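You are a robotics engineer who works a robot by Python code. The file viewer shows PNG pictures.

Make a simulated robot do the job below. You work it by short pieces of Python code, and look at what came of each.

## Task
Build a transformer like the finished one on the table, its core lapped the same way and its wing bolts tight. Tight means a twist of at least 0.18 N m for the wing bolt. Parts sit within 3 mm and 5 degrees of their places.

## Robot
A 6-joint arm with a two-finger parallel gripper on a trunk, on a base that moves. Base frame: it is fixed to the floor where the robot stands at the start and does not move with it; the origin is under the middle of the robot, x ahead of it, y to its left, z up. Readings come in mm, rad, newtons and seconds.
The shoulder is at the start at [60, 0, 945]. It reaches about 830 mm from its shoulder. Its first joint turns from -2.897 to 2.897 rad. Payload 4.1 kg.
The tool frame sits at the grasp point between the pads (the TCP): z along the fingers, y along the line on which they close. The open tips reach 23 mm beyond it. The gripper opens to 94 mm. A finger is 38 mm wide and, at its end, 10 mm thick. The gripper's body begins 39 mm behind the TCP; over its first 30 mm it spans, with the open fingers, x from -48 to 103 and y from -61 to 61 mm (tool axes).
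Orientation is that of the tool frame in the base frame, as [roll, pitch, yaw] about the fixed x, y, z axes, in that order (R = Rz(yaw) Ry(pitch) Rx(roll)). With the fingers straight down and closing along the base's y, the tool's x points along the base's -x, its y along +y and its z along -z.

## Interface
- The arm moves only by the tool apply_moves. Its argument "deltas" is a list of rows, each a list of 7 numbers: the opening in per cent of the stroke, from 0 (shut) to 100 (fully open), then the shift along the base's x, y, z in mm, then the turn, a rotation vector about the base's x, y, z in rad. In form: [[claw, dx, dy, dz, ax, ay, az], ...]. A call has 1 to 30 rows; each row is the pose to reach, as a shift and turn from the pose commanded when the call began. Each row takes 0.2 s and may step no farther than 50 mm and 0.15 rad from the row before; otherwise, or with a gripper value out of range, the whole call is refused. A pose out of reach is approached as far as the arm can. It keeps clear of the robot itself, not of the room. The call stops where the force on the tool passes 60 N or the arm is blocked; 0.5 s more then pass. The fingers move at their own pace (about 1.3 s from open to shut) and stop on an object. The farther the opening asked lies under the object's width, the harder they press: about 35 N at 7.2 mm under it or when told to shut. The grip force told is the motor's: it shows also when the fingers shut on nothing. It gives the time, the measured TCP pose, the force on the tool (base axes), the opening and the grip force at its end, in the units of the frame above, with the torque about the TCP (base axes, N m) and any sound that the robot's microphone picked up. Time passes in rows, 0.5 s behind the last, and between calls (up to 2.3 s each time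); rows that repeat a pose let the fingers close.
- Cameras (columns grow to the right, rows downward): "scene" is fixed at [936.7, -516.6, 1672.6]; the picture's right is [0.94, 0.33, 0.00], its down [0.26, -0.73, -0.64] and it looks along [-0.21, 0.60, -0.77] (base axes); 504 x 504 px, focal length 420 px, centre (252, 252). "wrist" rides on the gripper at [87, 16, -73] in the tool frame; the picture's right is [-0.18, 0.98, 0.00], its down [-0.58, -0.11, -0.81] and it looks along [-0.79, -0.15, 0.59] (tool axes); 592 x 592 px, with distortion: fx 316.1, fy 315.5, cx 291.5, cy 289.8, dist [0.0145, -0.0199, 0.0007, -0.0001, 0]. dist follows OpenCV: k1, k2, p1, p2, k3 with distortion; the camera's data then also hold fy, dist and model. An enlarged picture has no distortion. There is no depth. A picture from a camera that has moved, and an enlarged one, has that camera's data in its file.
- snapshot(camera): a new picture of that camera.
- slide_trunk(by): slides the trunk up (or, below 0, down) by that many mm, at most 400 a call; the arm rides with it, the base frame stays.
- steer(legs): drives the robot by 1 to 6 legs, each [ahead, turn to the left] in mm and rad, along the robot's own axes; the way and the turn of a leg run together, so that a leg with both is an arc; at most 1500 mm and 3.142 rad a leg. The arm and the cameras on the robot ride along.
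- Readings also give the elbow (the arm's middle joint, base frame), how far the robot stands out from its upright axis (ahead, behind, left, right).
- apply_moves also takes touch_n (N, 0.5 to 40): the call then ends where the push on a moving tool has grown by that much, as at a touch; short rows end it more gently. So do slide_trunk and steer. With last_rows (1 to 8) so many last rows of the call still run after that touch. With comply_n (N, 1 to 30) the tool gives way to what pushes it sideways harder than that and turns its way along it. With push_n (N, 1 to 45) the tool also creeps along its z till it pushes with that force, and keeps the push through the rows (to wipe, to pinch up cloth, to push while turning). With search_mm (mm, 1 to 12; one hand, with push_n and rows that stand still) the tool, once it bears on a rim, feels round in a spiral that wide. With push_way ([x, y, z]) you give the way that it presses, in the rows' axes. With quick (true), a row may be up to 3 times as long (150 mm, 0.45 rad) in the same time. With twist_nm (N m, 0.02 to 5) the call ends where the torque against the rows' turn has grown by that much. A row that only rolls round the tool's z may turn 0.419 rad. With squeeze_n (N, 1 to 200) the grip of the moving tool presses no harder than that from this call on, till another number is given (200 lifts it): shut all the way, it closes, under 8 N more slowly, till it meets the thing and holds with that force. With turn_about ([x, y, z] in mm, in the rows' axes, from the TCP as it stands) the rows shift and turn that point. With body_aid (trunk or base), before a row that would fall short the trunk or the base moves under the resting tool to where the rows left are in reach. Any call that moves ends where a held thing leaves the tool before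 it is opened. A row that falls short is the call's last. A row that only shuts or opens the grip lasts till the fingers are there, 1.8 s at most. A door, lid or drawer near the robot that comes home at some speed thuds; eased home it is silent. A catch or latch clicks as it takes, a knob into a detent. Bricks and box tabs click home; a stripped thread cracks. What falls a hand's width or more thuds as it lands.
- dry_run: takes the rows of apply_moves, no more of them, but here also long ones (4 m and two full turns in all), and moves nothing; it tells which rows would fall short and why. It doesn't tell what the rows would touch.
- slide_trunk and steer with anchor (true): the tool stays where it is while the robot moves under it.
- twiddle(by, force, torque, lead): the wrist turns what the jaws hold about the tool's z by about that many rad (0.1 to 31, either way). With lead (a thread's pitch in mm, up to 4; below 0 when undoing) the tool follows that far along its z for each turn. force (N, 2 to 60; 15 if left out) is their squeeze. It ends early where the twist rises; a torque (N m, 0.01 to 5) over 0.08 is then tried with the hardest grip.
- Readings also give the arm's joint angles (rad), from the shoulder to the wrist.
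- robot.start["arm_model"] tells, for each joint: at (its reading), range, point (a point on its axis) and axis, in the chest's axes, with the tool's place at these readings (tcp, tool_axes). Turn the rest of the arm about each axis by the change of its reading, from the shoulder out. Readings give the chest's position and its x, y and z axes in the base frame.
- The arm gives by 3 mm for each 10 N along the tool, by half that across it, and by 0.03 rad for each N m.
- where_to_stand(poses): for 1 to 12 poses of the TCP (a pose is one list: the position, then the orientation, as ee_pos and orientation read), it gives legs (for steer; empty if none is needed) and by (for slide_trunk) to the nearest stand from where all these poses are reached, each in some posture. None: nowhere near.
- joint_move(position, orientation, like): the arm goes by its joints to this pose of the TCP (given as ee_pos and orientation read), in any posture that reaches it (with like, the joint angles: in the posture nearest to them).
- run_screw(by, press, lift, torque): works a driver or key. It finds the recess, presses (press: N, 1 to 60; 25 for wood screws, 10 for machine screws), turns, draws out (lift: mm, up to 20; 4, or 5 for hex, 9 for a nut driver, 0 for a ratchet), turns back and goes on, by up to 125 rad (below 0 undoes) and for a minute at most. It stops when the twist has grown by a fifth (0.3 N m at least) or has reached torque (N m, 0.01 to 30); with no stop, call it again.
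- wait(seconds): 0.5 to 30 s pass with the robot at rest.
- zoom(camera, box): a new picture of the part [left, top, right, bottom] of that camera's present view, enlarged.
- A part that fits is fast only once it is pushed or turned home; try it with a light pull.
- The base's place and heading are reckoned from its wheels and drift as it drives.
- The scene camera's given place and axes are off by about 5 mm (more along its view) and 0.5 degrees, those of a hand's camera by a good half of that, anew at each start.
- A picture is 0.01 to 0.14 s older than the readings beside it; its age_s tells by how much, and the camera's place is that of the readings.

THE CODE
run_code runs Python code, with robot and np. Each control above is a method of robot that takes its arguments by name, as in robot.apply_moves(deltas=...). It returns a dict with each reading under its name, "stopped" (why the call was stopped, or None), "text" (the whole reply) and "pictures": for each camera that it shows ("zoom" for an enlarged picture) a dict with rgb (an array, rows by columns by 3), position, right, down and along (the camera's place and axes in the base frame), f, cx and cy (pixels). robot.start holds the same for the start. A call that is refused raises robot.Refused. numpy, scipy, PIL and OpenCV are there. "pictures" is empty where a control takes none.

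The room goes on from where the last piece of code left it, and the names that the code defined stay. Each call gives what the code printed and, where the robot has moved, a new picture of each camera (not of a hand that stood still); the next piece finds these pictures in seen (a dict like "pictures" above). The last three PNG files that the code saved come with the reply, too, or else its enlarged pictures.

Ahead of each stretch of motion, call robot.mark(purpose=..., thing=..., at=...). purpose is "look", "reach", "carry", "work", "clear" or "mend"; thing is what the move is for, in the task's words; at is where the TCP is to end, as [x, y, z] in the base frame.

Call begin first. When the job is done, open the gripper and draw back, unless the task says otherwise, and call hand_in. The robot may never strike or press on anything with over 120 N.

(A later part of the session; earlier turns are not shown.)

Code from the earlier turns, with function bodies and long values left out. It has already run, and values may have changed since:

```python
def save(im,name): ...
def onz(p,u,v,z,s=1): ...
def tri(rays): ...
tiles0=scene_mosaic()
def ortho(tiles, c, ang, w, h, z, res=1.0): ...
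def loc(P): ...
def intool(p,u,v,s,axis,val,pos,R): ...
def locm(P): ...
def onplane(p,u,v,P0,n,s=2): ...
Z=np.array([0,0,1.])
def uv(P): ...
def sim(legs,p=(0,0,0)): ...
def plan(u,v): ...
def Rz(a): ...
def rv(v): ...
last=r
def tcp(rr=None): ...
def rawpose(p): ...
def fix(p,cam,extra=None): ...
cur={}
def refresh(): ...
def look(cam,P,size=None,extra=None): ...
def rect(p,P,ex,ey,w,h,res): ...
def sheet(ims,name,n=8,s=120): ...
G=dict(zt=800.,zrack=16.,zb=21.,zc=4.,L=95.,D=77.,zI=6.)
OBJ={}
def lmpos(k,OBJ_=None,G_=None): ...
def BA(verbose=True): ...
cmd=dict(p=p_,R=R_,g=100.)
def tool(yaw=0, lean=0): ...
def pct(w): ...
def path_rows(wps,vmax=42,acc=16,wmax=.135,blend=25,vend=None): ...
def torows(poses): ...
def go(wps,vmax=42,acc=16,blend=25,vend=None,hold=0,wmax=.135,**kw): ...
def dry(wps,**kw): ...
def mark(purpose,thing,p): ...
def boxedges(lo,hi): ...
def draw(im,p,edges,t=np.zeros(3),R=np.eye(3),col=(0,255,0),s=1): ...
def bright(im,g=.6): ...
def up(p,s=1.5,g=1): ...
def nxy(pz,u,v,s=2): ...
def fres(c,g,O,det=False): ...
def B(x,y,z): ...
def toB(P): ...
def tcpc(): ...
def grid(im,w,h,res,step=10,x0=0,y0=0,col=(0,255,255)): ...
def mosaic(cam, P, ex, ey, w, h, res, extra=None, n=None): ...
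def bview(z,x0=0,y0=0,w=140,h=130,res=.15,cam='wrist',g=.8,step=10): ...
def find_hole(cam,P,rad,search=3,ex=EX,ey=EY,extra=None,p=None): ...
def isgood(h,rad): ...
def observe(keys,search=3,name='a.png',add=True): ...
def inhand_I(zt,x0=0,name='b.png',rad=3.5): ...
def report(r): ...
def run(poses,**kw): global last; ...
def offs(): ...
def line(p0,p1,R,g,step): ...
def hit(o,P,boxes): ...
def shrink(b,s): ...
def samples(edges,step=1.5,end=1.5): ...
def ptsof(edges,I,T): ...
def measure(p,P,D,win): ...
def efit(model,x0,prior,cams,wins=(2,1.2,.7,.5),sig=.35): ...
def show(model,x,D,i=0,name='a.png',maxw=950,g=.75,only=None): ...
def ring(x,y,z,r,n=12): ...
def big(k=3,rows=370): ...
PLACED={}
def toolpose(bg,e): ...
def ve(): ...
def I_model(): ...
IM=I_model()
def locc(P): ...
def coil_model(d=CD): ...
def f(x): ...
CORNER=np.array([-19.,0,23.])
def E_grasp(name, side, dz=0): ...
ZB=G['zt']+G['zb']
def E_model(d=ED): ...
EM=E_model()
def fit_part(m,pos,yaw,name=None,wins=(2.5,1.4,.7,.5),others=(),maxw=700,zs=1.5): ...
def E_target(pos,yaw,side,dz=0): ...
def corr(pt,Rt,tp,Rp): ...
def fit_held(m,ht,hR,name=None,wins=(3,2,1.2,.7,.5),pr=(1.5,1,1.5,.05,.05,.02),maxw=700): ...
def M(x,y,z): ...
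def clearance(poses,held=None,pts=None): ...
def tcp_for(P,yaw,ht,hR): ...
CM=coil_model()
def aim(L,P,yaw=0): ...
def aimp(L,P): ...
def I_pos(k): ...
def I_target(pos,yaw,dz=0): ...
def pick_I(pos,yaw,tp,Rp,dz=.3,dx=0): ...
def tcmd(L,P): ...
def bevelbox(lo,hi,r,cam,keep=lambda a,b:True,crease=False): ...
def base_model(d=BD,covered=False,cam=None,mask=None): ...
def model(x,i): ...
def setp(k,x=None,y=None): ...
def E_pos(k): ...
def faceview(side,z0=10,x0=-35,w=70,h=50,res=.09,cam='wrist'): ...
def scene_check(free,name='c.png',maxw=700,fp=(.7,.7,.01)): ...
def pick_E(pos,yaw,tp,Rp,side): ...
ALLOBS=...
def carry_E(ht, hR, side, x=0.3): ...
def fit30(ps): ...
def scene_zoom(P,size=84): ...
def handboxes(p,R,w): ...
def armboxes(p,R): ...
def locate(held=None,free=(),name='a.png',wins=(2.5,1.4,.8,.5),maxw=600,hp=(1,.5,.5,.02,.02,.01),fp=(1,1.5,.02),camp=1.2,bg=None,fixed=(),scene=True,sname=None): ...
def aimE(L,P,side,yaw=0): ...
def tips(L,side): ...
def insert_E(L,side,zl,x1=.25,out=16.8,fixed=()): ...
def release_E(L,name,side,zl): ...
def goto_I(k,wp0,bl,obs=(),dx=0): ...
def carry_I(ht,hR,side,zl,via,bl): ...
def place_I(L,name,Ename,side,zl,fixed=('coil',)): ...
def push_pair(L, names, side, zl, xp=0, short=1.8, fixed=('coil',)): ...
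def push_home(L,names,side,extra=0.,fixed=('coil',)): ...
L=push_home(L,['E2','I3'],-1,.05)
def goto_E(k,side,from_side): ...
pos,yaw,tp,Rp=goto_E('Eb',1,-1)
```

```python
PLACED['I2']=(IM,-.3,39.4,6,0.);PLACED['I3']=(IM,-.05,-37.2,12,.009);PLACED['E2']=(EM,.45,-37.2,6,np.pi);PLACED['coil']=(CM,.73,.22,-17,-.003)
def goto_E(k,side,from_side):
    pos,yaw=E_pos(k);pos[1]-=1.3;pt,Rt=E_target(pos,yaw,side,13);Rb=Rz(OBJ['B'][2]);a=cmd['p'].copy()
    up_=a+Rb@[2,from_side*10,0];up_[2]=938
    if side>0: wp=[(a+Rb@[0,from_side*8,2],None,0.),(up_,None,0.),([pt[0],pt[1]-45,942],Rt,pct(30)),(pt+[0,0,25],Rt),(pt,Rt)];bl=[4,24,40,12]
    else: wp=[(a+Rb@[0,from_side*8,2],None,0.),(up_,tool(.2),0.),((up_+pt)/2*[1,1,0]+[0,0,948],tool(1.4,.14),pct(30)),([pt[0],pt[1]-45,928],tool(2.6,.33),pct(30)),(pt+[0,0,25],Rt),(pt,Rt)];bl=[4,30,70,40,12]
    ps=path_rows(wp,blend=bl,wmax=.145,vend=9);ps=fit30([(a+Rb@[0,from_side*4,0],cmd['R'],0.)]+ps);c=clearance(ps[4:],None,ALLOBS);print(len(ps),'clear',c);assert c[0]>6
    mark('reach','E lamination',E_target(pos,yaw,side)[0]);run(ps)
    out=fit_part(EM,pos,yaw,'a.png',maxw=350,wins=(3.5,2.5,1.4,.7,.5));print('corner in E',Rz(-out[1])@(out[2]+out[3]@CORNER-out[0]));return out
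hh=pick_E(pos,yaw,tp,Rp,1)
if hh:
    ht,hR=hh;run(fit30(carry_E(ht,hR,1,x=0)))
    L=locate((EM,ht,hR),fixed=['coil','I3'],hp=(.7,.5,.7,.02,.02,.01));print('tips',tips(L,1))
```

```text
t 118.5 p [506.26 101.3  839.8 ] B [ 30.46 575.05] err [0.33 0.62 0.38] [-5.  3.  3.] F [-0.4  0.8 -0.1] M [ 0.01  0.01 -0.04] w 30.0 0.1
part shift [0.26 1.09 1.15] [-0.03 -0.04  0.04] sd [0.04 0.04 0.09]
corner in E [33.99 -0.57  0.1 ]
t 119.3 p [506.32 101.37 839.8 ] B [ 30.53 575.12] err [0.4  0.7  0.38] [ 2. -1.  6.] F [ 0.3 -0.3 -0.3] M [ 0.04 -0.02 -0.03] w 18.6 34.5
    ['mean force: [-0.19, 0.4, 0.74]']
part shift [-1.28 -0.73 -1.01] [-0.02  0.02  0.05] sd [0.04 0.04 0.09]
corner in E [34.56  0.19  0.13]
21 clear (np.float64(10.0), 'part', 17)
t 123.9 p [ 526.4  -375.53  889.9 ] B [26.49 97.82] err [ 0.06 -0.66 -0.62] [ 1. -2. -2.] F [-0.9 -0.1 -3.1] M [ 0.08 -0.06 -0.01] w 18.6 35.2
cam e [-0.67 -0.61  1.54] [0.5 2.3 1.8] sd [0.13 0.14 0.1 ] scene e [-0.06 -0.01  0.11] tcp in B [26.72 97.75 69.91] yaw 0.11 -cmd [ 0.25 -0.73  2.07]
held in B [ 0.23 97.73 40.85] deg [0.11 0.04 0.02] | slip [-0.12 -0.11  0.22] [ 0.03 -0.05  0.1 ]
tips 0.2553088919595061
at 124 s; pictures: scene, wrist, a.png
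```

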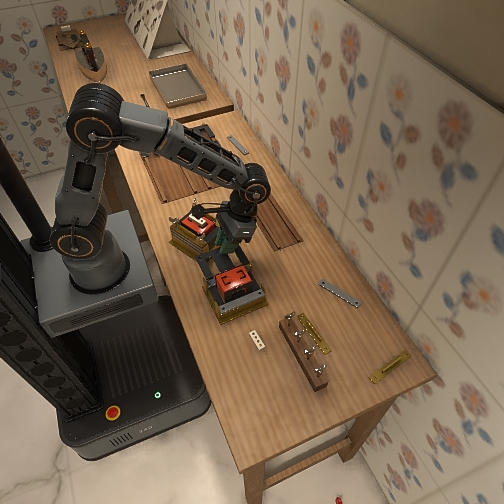

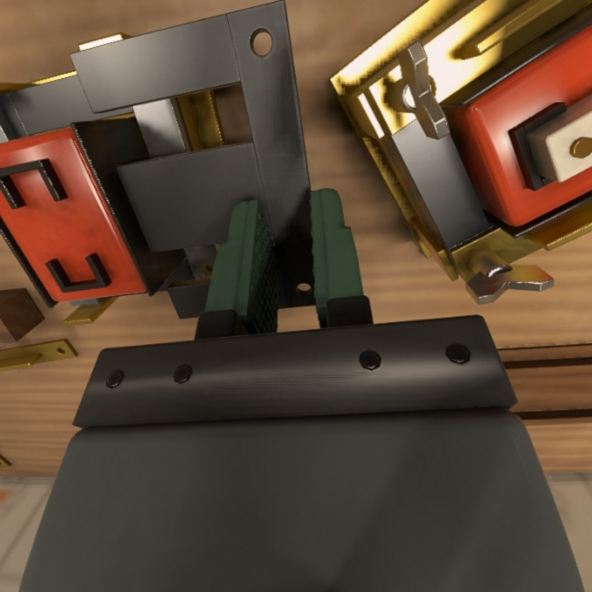

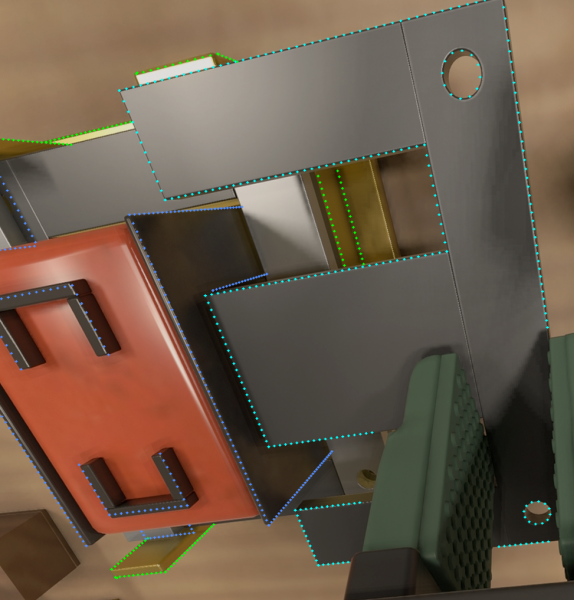

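```python
def enter_posts(L,side,fixed,zw,maxit=3):
    kw=dict(fixed=fixed,hp=(.5,.3,.5,.01,.01,.005),name=None)
    for it in range(maxit):
        e=tips(L,side)
        if it>0 and abs(e)<.42: break
        p0=cmd['p'].copy();dz=min(0,36.9-L['P'][2]) if it==0 else -.2
        a=p0+Rz(OBJ['B'][2])@[-e-.05,side*98.3-L['P'][1] if abs(side*98.3-L['P'][1])>1.2 else 0,dz]
        run(line(p0,a,cmd['R'],0.,2.3),touch_n=2.5)
        L=locate((EM,L['ht'],L['hR']),**kw);print('tips',tips(L,side))
    if abs(tips(L,side))>=.55: print('NOT ALIGNED');return L,False
    p0=cmd['p'].copy();a=p0+[0,0,zw-L['P'][2]]
    r=run(line(p0,p0+[0,0,-3],cmd['R'],0.,1.5)+line(p0+[0,0,-3],a,cmd['R'],0.,3.5),touch_n=2.5)
    L=locate((EM,L['ht'],L['hR']),free=['coil'],fixed=[f for f in fixed if f!='coil'],hp=(.7,.4,.7,.02,.02,.01),fp=(.3,.3,.005));c=PLACED['coil']
    L['win']=c[1]-side*28*c[4];print('tips',tips(L,side),'window',L['win'])
    return L,not r['stopped']
L,ok=enter_posts(L,1,['coil','I3'],22)
```

```text
t 124.7 p [ 526.89 -375.3   886.7 ] B [26.99 98.02] err [ 0.85 -0.42  0.13] [ 1. -2. -2.] F [ 1.  -0.3 -2.8] M [ 0.06 -0.08  0.  ] w 18.6 35.3
cam e [ 0.04 -0.11  1.58] [-0.3  1.9  2.3] sd [0.13 0.14 0.1 ] scene e [-0.06 -0.01  0.11] tcp in B [26.38 98.11 66.36] yaw 0.15 -cmd [ 0.22 -0.37  2.46]
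held in B [-0.1  98.12 37.24] deg [ 0.21 -0.07  0.09] | slip [-0.01  0.01  0.05] [ 0.03 -0.08  0.02]
tips -0.006511654221030255
t 126.2 p [ 525.62 -375.2   872.8 ] B [25.72 98.19] err [-0.43 -0.32  1.47] [ 1. -2. -1.] F [-0.2  0.1 -2.8] M [ 0.06 -0.08  0.  ] w 18.6 35.1
cam e [0.31 0.65 2.9 ] [0.3 0.7 3.3] sd [0.14 0.14 0.1 ] scene e [-0.01  0.09  0.11] tcp in B [26.02 97.71 51.98] yaw 0.2 -cmd [-0.15 -0.77  3.32]
held in B [-0.44 97.62 22.74] deg [ 0.07 -0.2   0.14] | slip [-0.08 -0.04  0.1 ] [-0.06 -0.14 -0.  ]
coil [0.81 0.44] yaw -0.06 sd [0.04 0.04] 0.06
tips -0.2997333163359601 window 0.8403896686129495
at 126 s; pictures: scene, wrist, a.png
```

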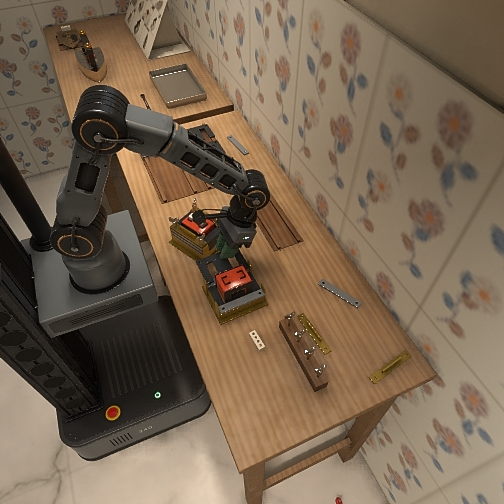

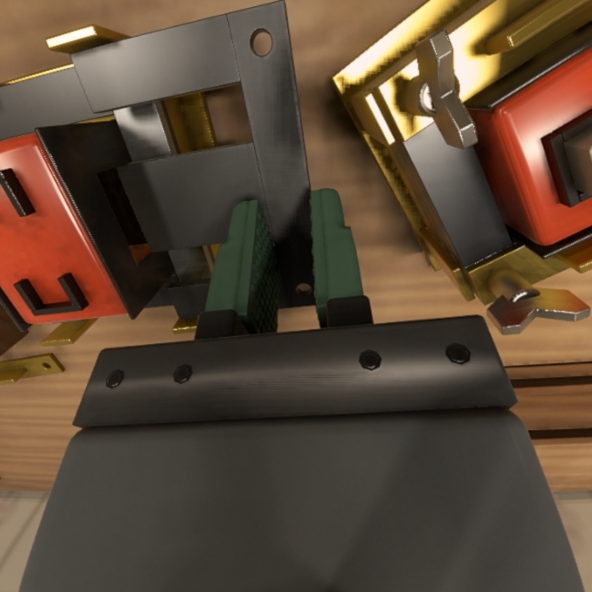

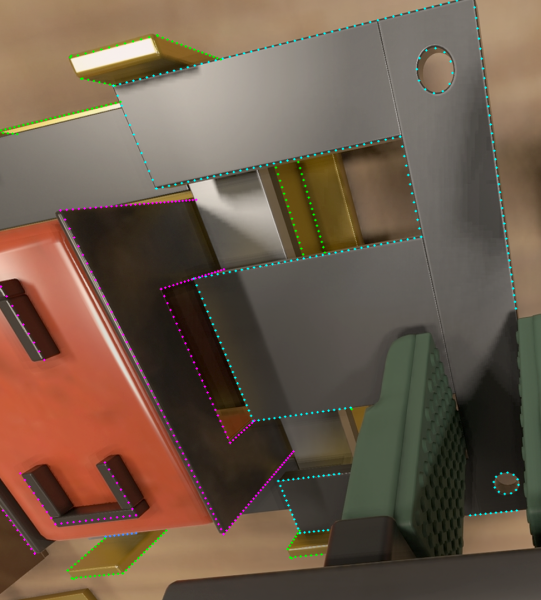

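```python
def insert_E(L,side,zl,x1=.25,out=16.8,fixed=()):
    Rn=cmd['R'];dx=L['P'][0]-tips(L,side);z0=L['P'][2];ye=38.4+out
    zm=max(zl+3.5,min(z0,z0-3 if side<0 else z0-10)) if zl<26 else zl+.9
    z1=max(z0-.7,zm) if zl<26 else zm
    pts=[(x1+dx,L['P'][1]-side*.7,z1),(x1+dx,side*92,z1),(x1+dx*.7,side*77,zm),(.25+dx*.3,side*(ye+4),min(zm,zl+3)),(.25+dx*.3,side*ye,min(zm,zl+2))]
    rows=[];p=cmd['p']
    for P,st in zip(pts,(3,2,5,5,2.5)): q=aimp(L,P);rows+=line(p,q,Rn,0.,st);p=q
    r=run(rows,touch_n=4)
    return locate((EM,L['ht'],L['hR']),free=['coil'],fixed=fixed,hp=(.7,.4,.7,.02,.02,.01),fp=(.3,.3,.005),maxw=450)
L=insert_E(L,1,12,x1=.55,fixed=['I3'])
```

```text
t 129.8 p [ 528.85 -417.33  863.3 ] B [26.83 55.94] err [ 0.02 -0.17  0.7 ] [-0. -4. -2.] F [ 1.3  0.  -1.6] M [ 0.07 -0.08 -0.02] w 18.6 34.8
    ['stopped in row 14: the force on the tool changed by as much as was asked; the commanded pose now lies on the r']
cam e [0.7  0.15 1.2 ] [ 0.1 -0.3  1.5] sd [0.15 0.14 0.09] scene e [-0.03  0.13  0.1 ] tcp in B [26.7  56.14 42.51] yaw 0.15 -cmd [-0.12  0.03  2.58]
held in B [ 0.34 56.17 13.3 ] deg [ 0.47 -0.1   0.12] | slip [ 0.02  0.09 -0.1 ] [0.38 0.24 0.04]
coil [0.79 0.43] yaw -0.04 sd [0.04 0.05] 0.06
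at 130 s; pictures: scene, wrist, a.png
```

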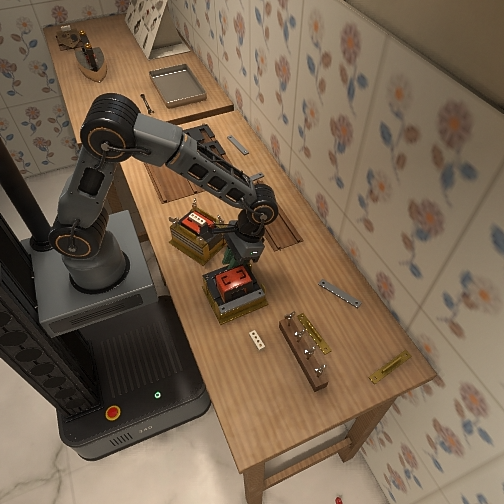

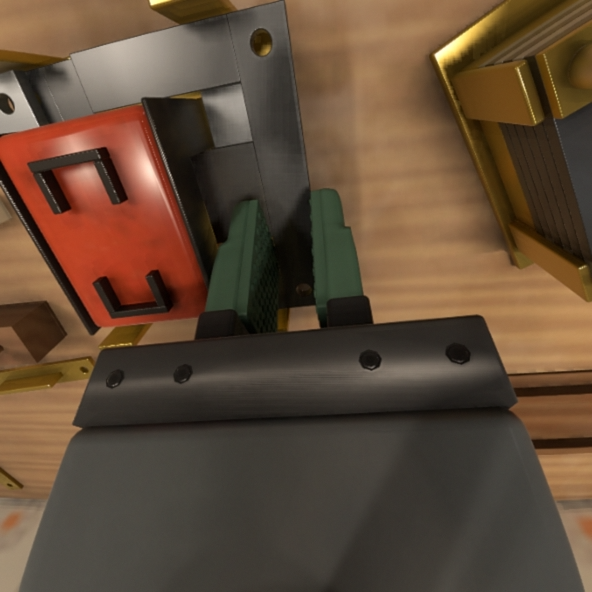

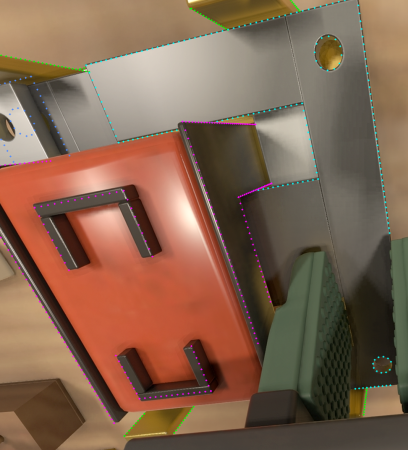

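```python
Rb=Rz(OBJ['B'][2])
im=bright(mosaic('scene',B(0,-10,ZB+18),Rb[:,0],Rb[:,1],140,120,.16),.7);save(grid(im,140,120,.16,10,0,-10),'a.png')
save(bview(ZB+12,-25,20,80,110,.16,g=.6),'b.png')
```

```text
at 130 s; pictures: a.png, b.png
```

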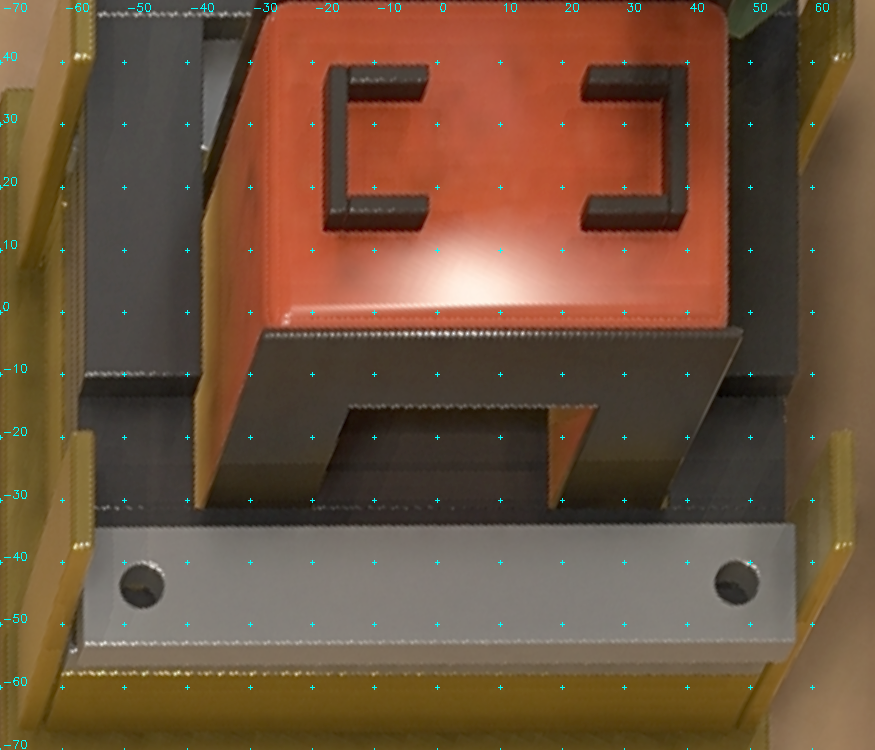

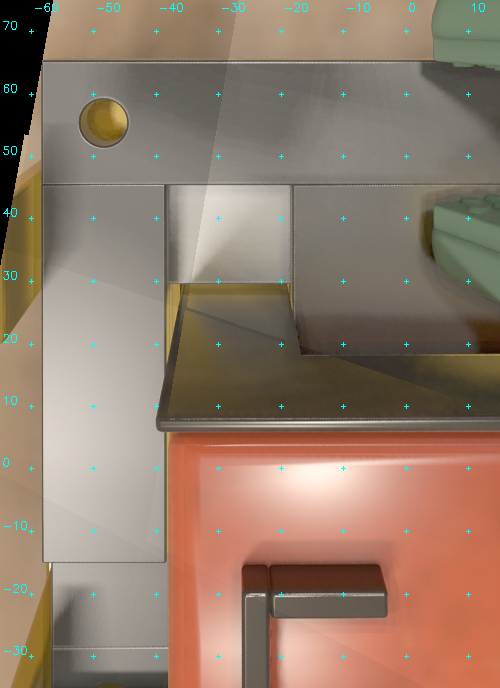

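```python
PLACED['I3']=(IM,.4,-43.5,12,.004)
def release_E(L,name,side,zl):
    PLACED[name]=(EM,L['P'][0],L['P'][1],zl,L['ang'][2]+(0 if side>0 else np.pi))
    mark('clear','E lamination',cmd['p']+[0,0,60])
    dz=min(0,zl+1-L['P'][2]);p0=cmd['p']+[0,0,dz if dz<-.45 else 0];run(([(p0,cmd['R'],0.)] if dz<-.45 else [])+[(p0,cmd['R'],pct(23))]);return p0
p0=release_E(L,'E3',1,12)
pos,yaw,tp,Rp=goto_I('Ie',lambda pt,Rt:[(p0+[0,2,68],None,pct(23)),(pt+[-50,-70,80],Rt,pct(30)),(pt+[0,0,25],Rt)],[20,50,14])
scene_check(['I3','E3','coil'],'c.png',450)
```

```text
t 130.6 p [ 528.85 -417.33  863.4 ] B [26.83 55.94] err [ 0.02 -0.17  0.8 ] [-0. -4. -2.] F [-0.3 -0.4  0.3] M [-0.05  0.02 -0.03] w 22.8 0.1
    ['mean force: [-0.44, 0.07, -0.06]']
clear (np.float64(17.4), 'f+', 0)
t 134.0 p [ 691.47 -105.82  859.7 ] B [204.97 358.84] err [0.24 1.63 0.85] [-4.  0. -4.] F [0.8 0.  0.7] M [0.01 0.04 0.  ] w 29.5 0.0
part shift [ 1.84 -0.66 -1.24] [-0.13  0.    0.01] sd [0.16 0.06 0.24]
scene: base shift [-0.   -0.13  0.15] -0.0
  I3 [  0.25 -43.54] yaw 0.32 sd [0.05 0.06]
  E3 [ 0.43 56.37] yaw 0.02 sd [0.05 0.06]
  coil [0.8  0.22] yaw -0.08 sd [0.06 0.06]
at 134 s; pictures: scene, wrist, a.png, c.png
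```

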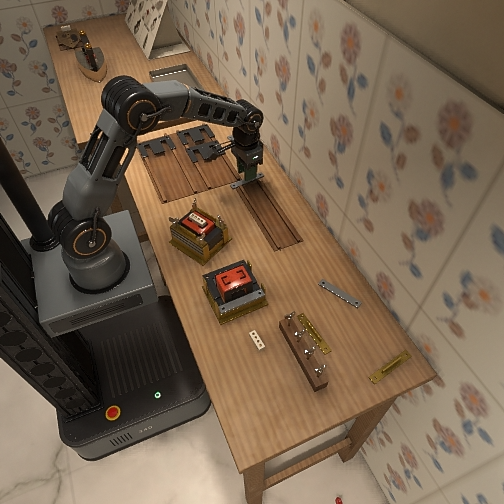

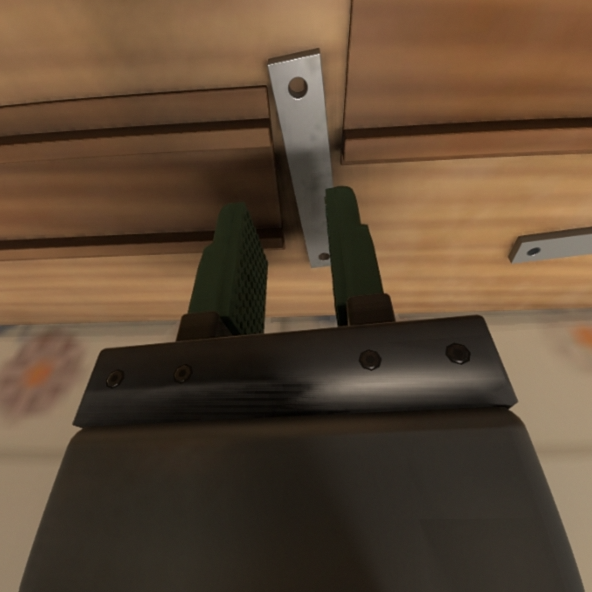

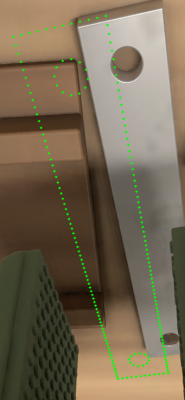

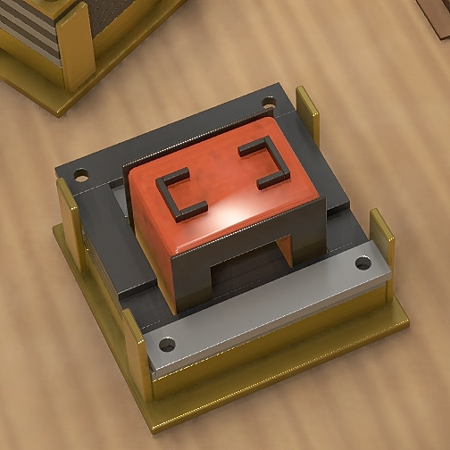

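```python
wc=fix(cur['wrist'],'wrist');zI=G['zt']+6
h0=onz(wc,298,87,zI);h1=onz(wc,324,257,zI);d=h1-h0;print(h0,h1,np.linalg.norm(d))
pos=(h0+h1)/2-[0,0,6];yaw=np.arctan2(d[1],d[0])
pos,yaw,tp,Rp=fit_part(IM,pos,yaw,None);print(pos,np.degrees(yaw))
R_=Rz(yaw)
a=grid(bright(mosaic('wrist',pos+[0,0,2],R_[:,0],R_[:,1],150,80,.17),.7),150,80,.17)
sT=[fix(t,'scene') for t in tiles0]
b=ortho(sT,pos[:2],yaw,150,80,pos[2]+12,.17);b=grid(bright(b,.8),150,80,.17)
n=min(a.shape[1],b.shape[1]);save(np.vstack([a[:,:n],b[:,:n]]),'a.png')
```

```text
[ 647.89 -103.23  805.55] [741.73 -89.5  805.55] 94.84426389582127
part shift [ 1.01  0.1  -1.19] [0.23 0.   0.01] sd [0.14 0.04 0.21]
[695.82 -96.26 798.37] 8.550373378137325
at 134 s; pictures: a.png
```

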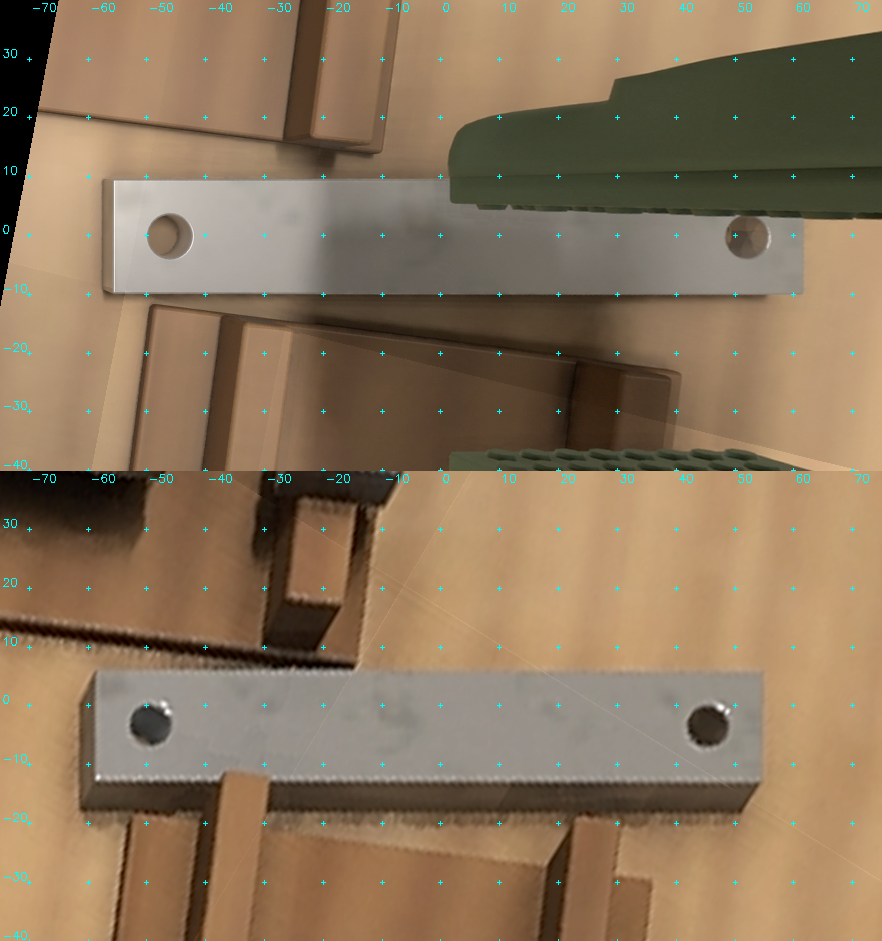

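```python
OBJ['Ie']=np.r_[pos[:2],yaw];mark('reach','I lamination',pos+[5,0,26])
pt,Rt=corr(*I_target(pos+Rz(yaw)@[5,.8,0],yaw,15),tp,Rp)
go([(pt+[0,0,6],Rt,pct(23.5)),(pt,Rt)],vmax=15,vend=6,blend=3)
pos,yaw,tp,Rp=fit_part(IM,pos,yaw,None);R_=Rz(yaw);print('tcp in I',R_.T@(tp-pos),np.degrees(np.arctan2(Rp[1,1],Rp[0,1])-np.pi/2-yaw))
a=grid(bright(mosaic('scene',pos+[0,0,12],R_[:,0],R_[:,1],110,70,.125),.6),110,70,.125,5)
b=grid(bright(mosaic('wrist',pos+[0,0,12],R_[:,0],R_[:,1],110,70,.125),.6),110,70,.125,5)
save(np.vstack([a,b]),'a.png')
```

```text
t 135.1 p [700.69 -95.28 837.5 ] B [214.71 368.91] err [-0.13  0.29  1.12] [-4. -2.  1.] F [-0.5 -0.2  0. ] M [ 0.01  0.01 -0.03] w 23.5 0.1
part shift [ 0.19 -0.88 -0.84] [-0.22  0.01 -0.01] sd [0.12 0.04 0.18]
tcp in I [ 4.52  0.65 38.63] 0.4228771694867207
at 135 s; pictures: scene, wrist, a.png
```

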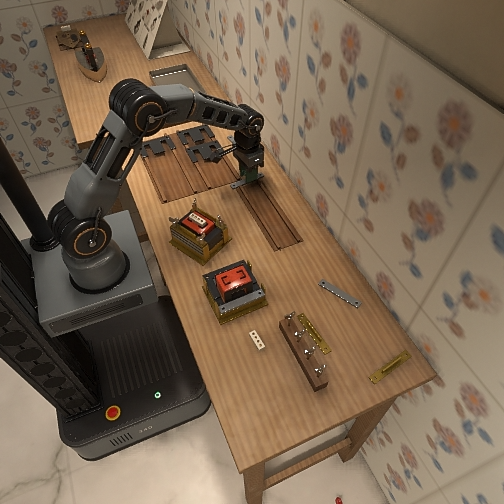

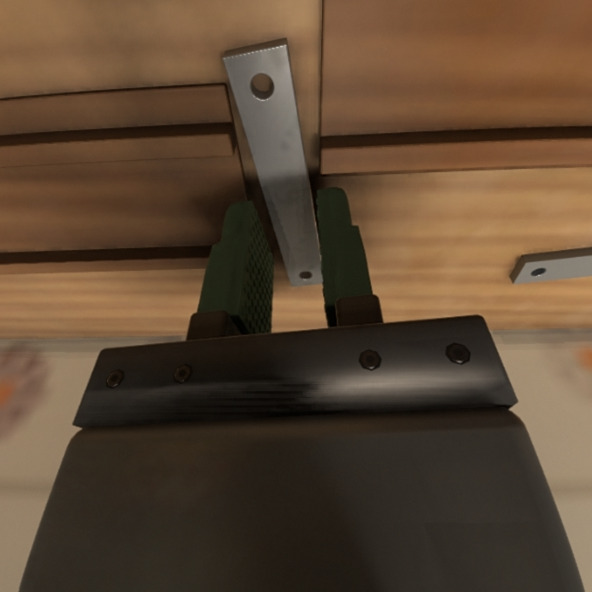

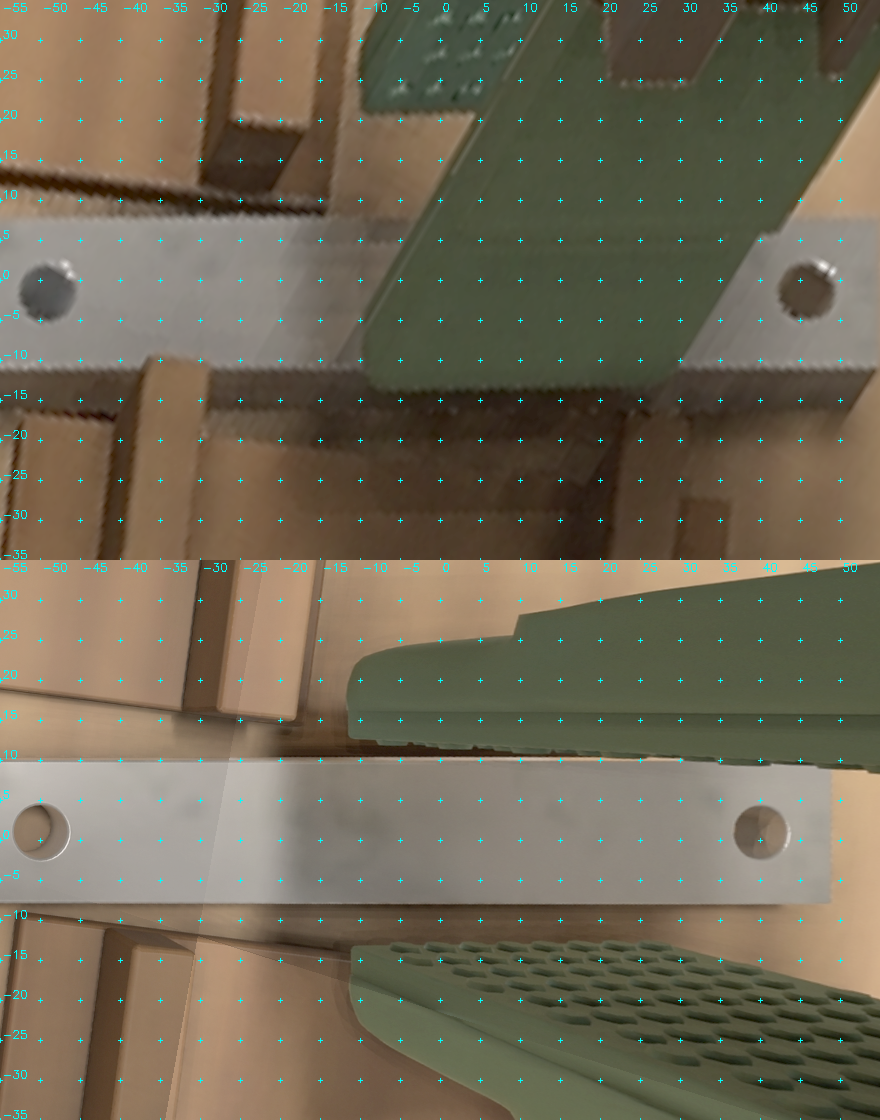

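```python
p0=cmd['p'].copy();a=p0+R_@[-1.4,.3,-1];b=p0+R_@[-1.4,.3,-13]
r=run([(a,cmd['R'],cmd['g'])]+line(a,b,cmd['R'],cmd['g'],2),touch_n=2.5)
pos,yaw,tp,Rp=fit_part(IM,pos,yaw,'a.png',maxw=350);q=Rz(yaw).T@(tp-pos);print('tcp in I',q)
```

```text
t 136.3 p [699.52 -94.18 835.8 ] B [213.6  370.06] err [-0.09  1.3   0.26] [-8. -4. -1.] F [ 0.1 -0.2  0.5] M [ 0.01 -0.01  0.02] w 23.5 0.1
    ['stopped in row 4: the force on the tool changed by as much as was asked; the commanded pose now lies on the ro']
part shift [-0.51  1.18  2.14] [ 0.1   0.01 -0.05] sd [0.13 0.04 0.19]
tcp in I [ 3.25  0.81 35.65]
at 136 s; pictures: scene, wrist, a.png
```

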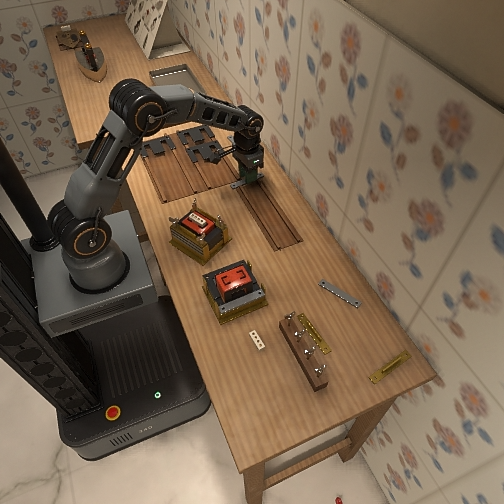

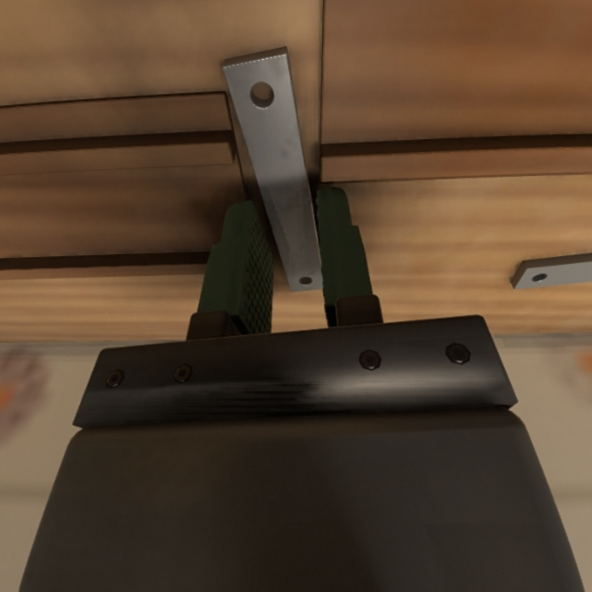

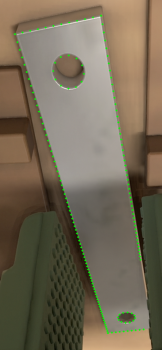

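```python
p0=cmd['p'].copy();a=p0+R_@[-1.3,.3,.6];b=p0+R_@[-1.3,.3,-10.3]
r=run([(a,cmd['R'],cmd['g']),(a,cmd['R'],cmd['g'])]+line(a,b,cmd['R'],cmd['g'],2),touch_n=2.5)
pos,yaw,tp,Rp=fit_part(IM,pos,yaw,'a.png',maxw=350);q=Rz(yaw).T@(tp-pos);print('tcp in I',q)
```

```text
t 138.7 p [697.13 -94.54 825.8 ] B [211.19 369.82] err [-1.16  0.84  0.  ] [-4. -1.  1.] F [0.1 0.  0.2] M [-0.02  0.02 -0.01] w 23.5 0.1
    ['stopped in row 8: the force on the tool changed by as much as was asked; the commanded pose now lies on the ro']
part shift [ 0.86  0.09 -0.14] [ 0.03  0.01 -0.04] sd [0.14 0.04 0.18]
tcp in I [ 1.92  0.65 27.22]
at 139 s; pictures: scene, wrist, a.png
```

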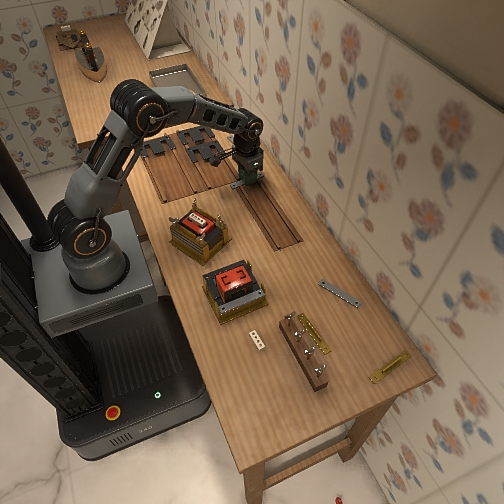

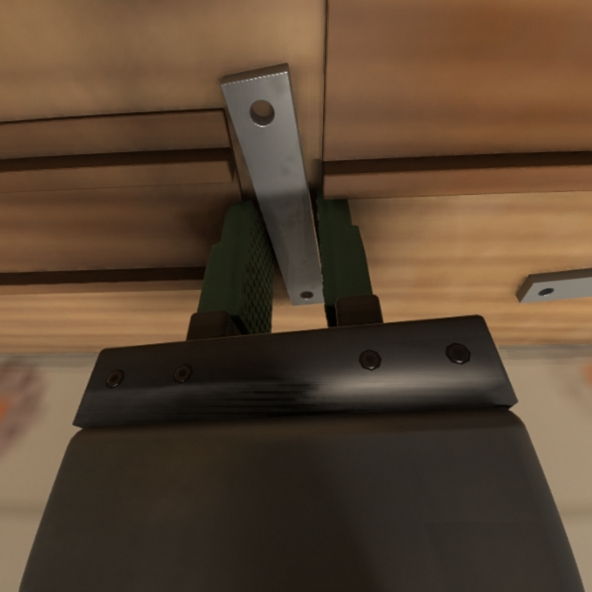

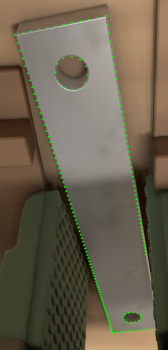

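```python
p0=cmd['p']+[0,0,-.7];run([(p0,cmd['R'],cmd['g']),(p0,cmd['R'],pct(11))]);assert 17<last['width']<20.5
pos,yaw,tp,Rp=fit_part(IM,pos,yaw,None);ht=Rp.T@(pos-tp);hR=Rp.T@Rz(yaw);print(ht)
mark('carry','I lamination',tcp_for((0,55,18),0,ht,hR)[0])
p2,R1=tcp_for((0,61,24),0,ht,hR);p1,_=tcp_for((0,63,68),0,ht,hR)
wp=[(p0+[0,0,24],None),(p0+[-12,-30,95],None),(p1+[95,60,8],R1),(p1,R1),(p2,R1)]
ps=fit30(path_rows(wp,blend=[8,30,30,14],acc=11,vend=6));c=clearance(ps[2:-3],(IM,ht,hR),ALLOBS);print(len(ps),c);assert c[0]>4
run(ps)
L=locate((IM,ht,hR),free=['E3'],fixed=['coil'],hp=(.7,.3,.7,.02,.02,.01),fp=(.7,1,.01),maxw=500)
```

```text
t 139.6 p [697.11 -93.97 825.8 ] B [211.2  370.39] err [-1.18  1.4   0.7 ] [-2. -1.  1.] F [-0.4 -0.2  2.7] M [0.06 0.03 0.  ] w 18.1 27.2
part shift [-0.1   0.92 -0.08] [ 0.79  0.01 -0.06] sd [0.14 0.05 0.19]
[ 2.03 -0.17 27.27]
18 (np.float64(10.9), 'f-', 12)
t 143.7 p [ 503.59 -412.82  874.4 ] B [ 1.83 61.72] err [-0.13  0.51  0.45] [-3. -2.  2.] F [ 0.  -0.4 -1.5] M [0.01 0.   0.  ] w 18.1 26.8
cam e [-2.08  0.86  1.9 ] [ 1.6 -1.3 -0.5] sd [0.1  0.13 0.11] scene e [-0.01  0.12  0.  ] tcp in B [ 0.44 61.61 52.7 ] yaw -0.34 -cmd [-1.49  0.4   1.43]
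held in B [-1.4  61.35 25.36] deg [-0.18 -0.13 -0.  ] | slip [-0.07  0.    0.07] [-0.08 -0.1  -0.06]
E3 [ 0.61 56.23] yaw -0.11 sd [0.05 0.06] 0.06
at 144 s; pictures: scene, wrist, a.png
```

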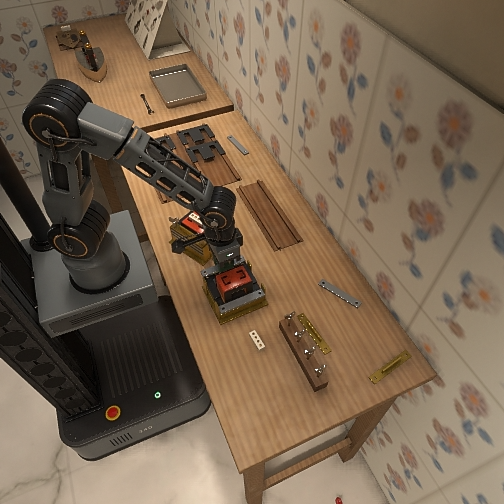

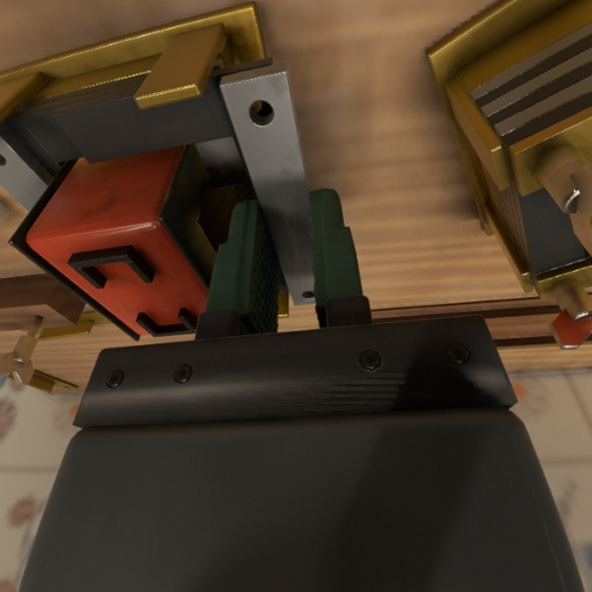

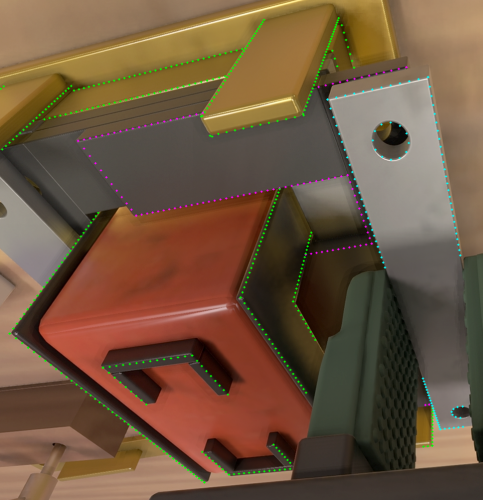

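```python
def place_I(L,name,Ename,side,zl,fixed=('coil',)):
    ye=PLACED[Ename][2];Rn=Rz(-L['ang'][2])@cmd['R'] if abs(L['ang'][2])>.007 else cmd['R']
    s=aimp(L,(0.05,L['P'][1]-side*1.5,L['P'][2]-2.5));a=aimp(L,(0.05,ye,zl+1.6));b=aimp(L,(0.05,ye,zl+.2))
    r=run([(s,Rn,cmd['g'])]+line(s,a,Rn,cmd['g'],3)+[(b,Rn,cmd['g'])],touch_n=3)
    L=locate((IM,L['ht'],L['hR']),free=[Ename],fixed=fixed,hp=(.3,.2,.3,.005,.005,.005),fp=(.5,.5,.01),name=None)
    PLACED[name]=(IM,L['P'][0],L['P'][1],zl,L['ang'][2]);return L
def push_pair(L,names,side,zl,xp=0,short=1.8,fixed=('coil',),ztip=None):
    zt=(max(zl-9,1.5) if ztip is None else ztip)+23.5;yo=abs(PLACED[names[0]][2])+9.5+10+3.5
    mark('work','E and I laminations',tcmd(L,(xp,side*58,zt)))
    p0=cmd['p'].copy();R0=cmd['R'];Rn=Rz(-.002-L['tyaw'])@R0 if abs(L['tyaw']+.002)>.004 else R0
    if L['P'][2]>zl+.8: p0=p0+[0,0,zl+.3-L['P'][2]];run([(p0,R0,cmd['g']),(p0,R0,pct(22.5))])
    else: run([(p0,R0,pct(22.5))])
    a=tcmd(L,(xp,side*yo,zl+36))
    run([(p0+[0,0,4],R0,pct(22.5)),(p0+[0,0,11],R0,pct(22.5)),(p0+(a-p0)*.3+[0,0,8],Rn,0.),(p0+(a-p0)*.7+[0,0,4],Rn,0.),(a,Rn,0.)])
    assert last['width']<4
    b=tcmd(L,(xp,side*yo,zt+3));c_=tcmd(L,(xp,side*(yo-2),zt));d_=tcmd(L,(xp,side*(57.5+short),zt))
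    r=run(line(a,b,Rn,0.,5)+[(c_,Rn,0.)]+line(c_,d_,Rn,0.,4),touch_n=12)
    for k in names: setp(k,y=side*(38.4+short+1))
    return locate(free=[names[1]],fixed=fixed,maxw=500)
L=place_I(L,'I4','E3',1,18)
if abs(L['P'][0])<.75 and abs(L['P'][2]-18)<1.5: L=push_pair(L,['E3','I4'],1,18,xp=8,ztip=4)
```

```text
t 145.1 p [ 505.03 -418.01  869.4 ] B [ 3.   56.47] err [-0.36 -0.44  0.47] [-3. -2.  5.] F [ 0.1  1.4 -0.9] M [ 0.05 -0.02  0.05] w 18.1 27.6
    ['stopped in row 4: the force on the tool changed by as much as was asked; the commanded pose now lies on the ro']
cam e [-0.05  0.46  1.05] [-0.1 -1.4  0.2] sd [0.1  0.13 0.11] scene e [-0.03  0.1   0.04] tcp in B [ 2.54 57.85 48.19] yaw -0.19 -cmd [-0.85  0.95  1.94]
held in B [ 0.94 57.51 20.48] deg [-0.17 -0.4   0.2 ] | slip [-0.23 -0.07  0.37] [ 0.03 -0.24  0.04]
E3 [ 0.56 56.06] yaw -0.04 sd [0.06 0.07] 0.06
at 145 s; pictures: scene, wrist, a.png
```

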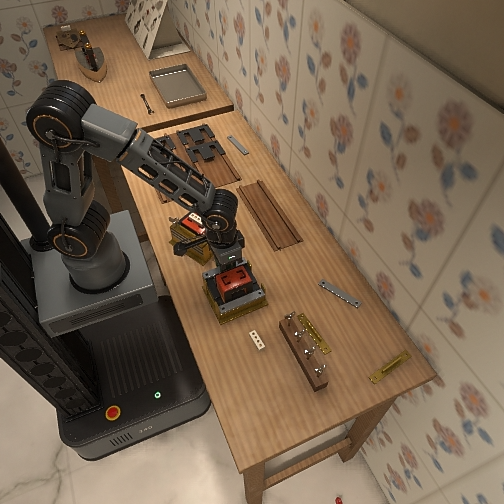

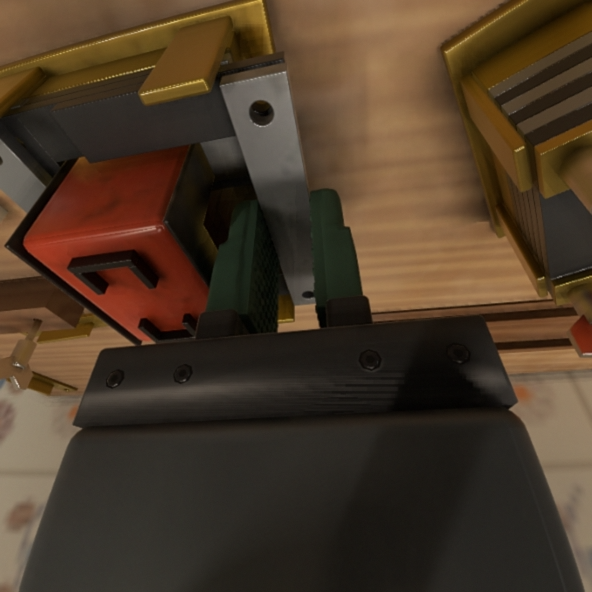

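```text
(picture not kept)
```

```python
mark('carry','I lamination',aimp(L,(0,56,18)))
s=aimp(L,(.1,57.6,20));a=aimp(L,(.1,56.0,18.9));b=aimp(L,(.1,55.9,18.1))
r=run([(s,cmd['R'],cmd['g']),(s,cmd['R'],cmd['g']),(a,cmd['R'],cmd['g']),(b,cmd['R'],cmd['g'])],touch_n=3)
L=locate((IM,L['ht'],L['hR']),free=['E3'],fixed=['coil'],hp=(.3,.2,.3,.005,.005,.005),fp=(.5,.5,.01),name=None)
PLACED['I4']=(IM,L['P'][0],L['P'][1],18,L['ang'][2])
if abs(L['P'][0])<.7 and abs(L['P'][2]-18)<1.5 and L['P'][1]<57: L=push_pair(L,['E3','I4'],1,18,xp=8,ztip=4)
```

```text
t 146.3 p [ 503.74 -419.82  869.7 ] B [ 1.62 54.73] err [-0.86 -1.36  1.91] [ 0. -4.  3.] F [-0.8  0.  -0.6] M [-0.01 -0.01  0.  ] w 18.1 27.0
    ['stopped in row 4: the force on the tool changed by as much as was asked; the commanded pose now lies on the ro']
cam e [-0.79  0.7   0.51] [ 0.6 -0.8 -0.3] sd [0.1  0.13 0.11] scene e [-0.02  0.09  0.03] tcp in B [ 1.49 55.79 48.2 ] yaw -0.28 -cmd [-1.05 -0.24  3.08]
held in B [-0.06 55.58 20.56] deg [ 0.05 -0.55  0.1 ] | slip [ 0.05  0.01 -0.08] [-0.01  0.05 -0.  ]
E3 [ 0.56 56.02] yaw -0.03 sd [0.06 0.08] 0.06
at 146 s; pictures: scene, wrist, a.png
```

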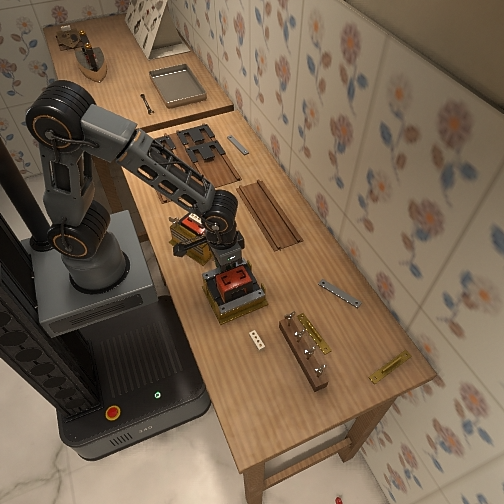

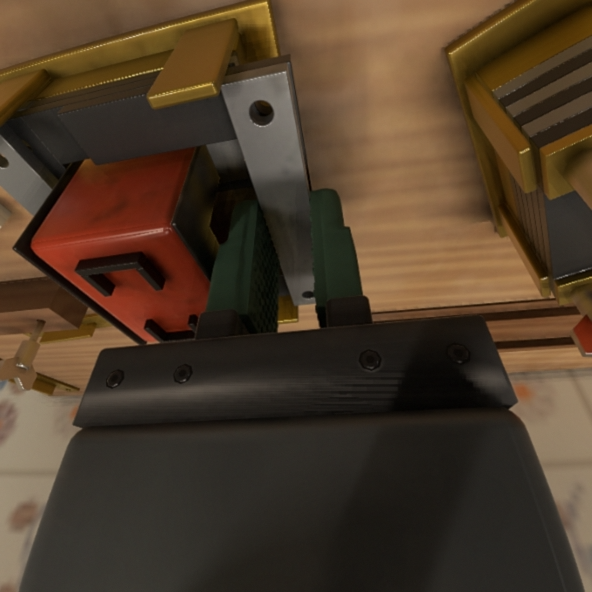

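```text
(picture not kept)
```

```python
Rb=Rz(OBJ['B'][2]);z=fix(robot.zoom(camera='wrist',box=[20,0,320,170])['pictures']['zoom'],'wrist',ve());print(z['rgb'].shape)
im=bright(mosaic('wrist',B(-57,20,ZB+12),Rb[:,1],Z,110,50,.11,ve()),.55);save(grid(im,110,50,.11,6,20,12),'a.png')
save(bview(ZB+26.5,-45,52,36,36,.06,g=.7,step=5),'b.png')
```

```text
(592, 592, 3)
at 146 s; pictures: a.png, b.png
```

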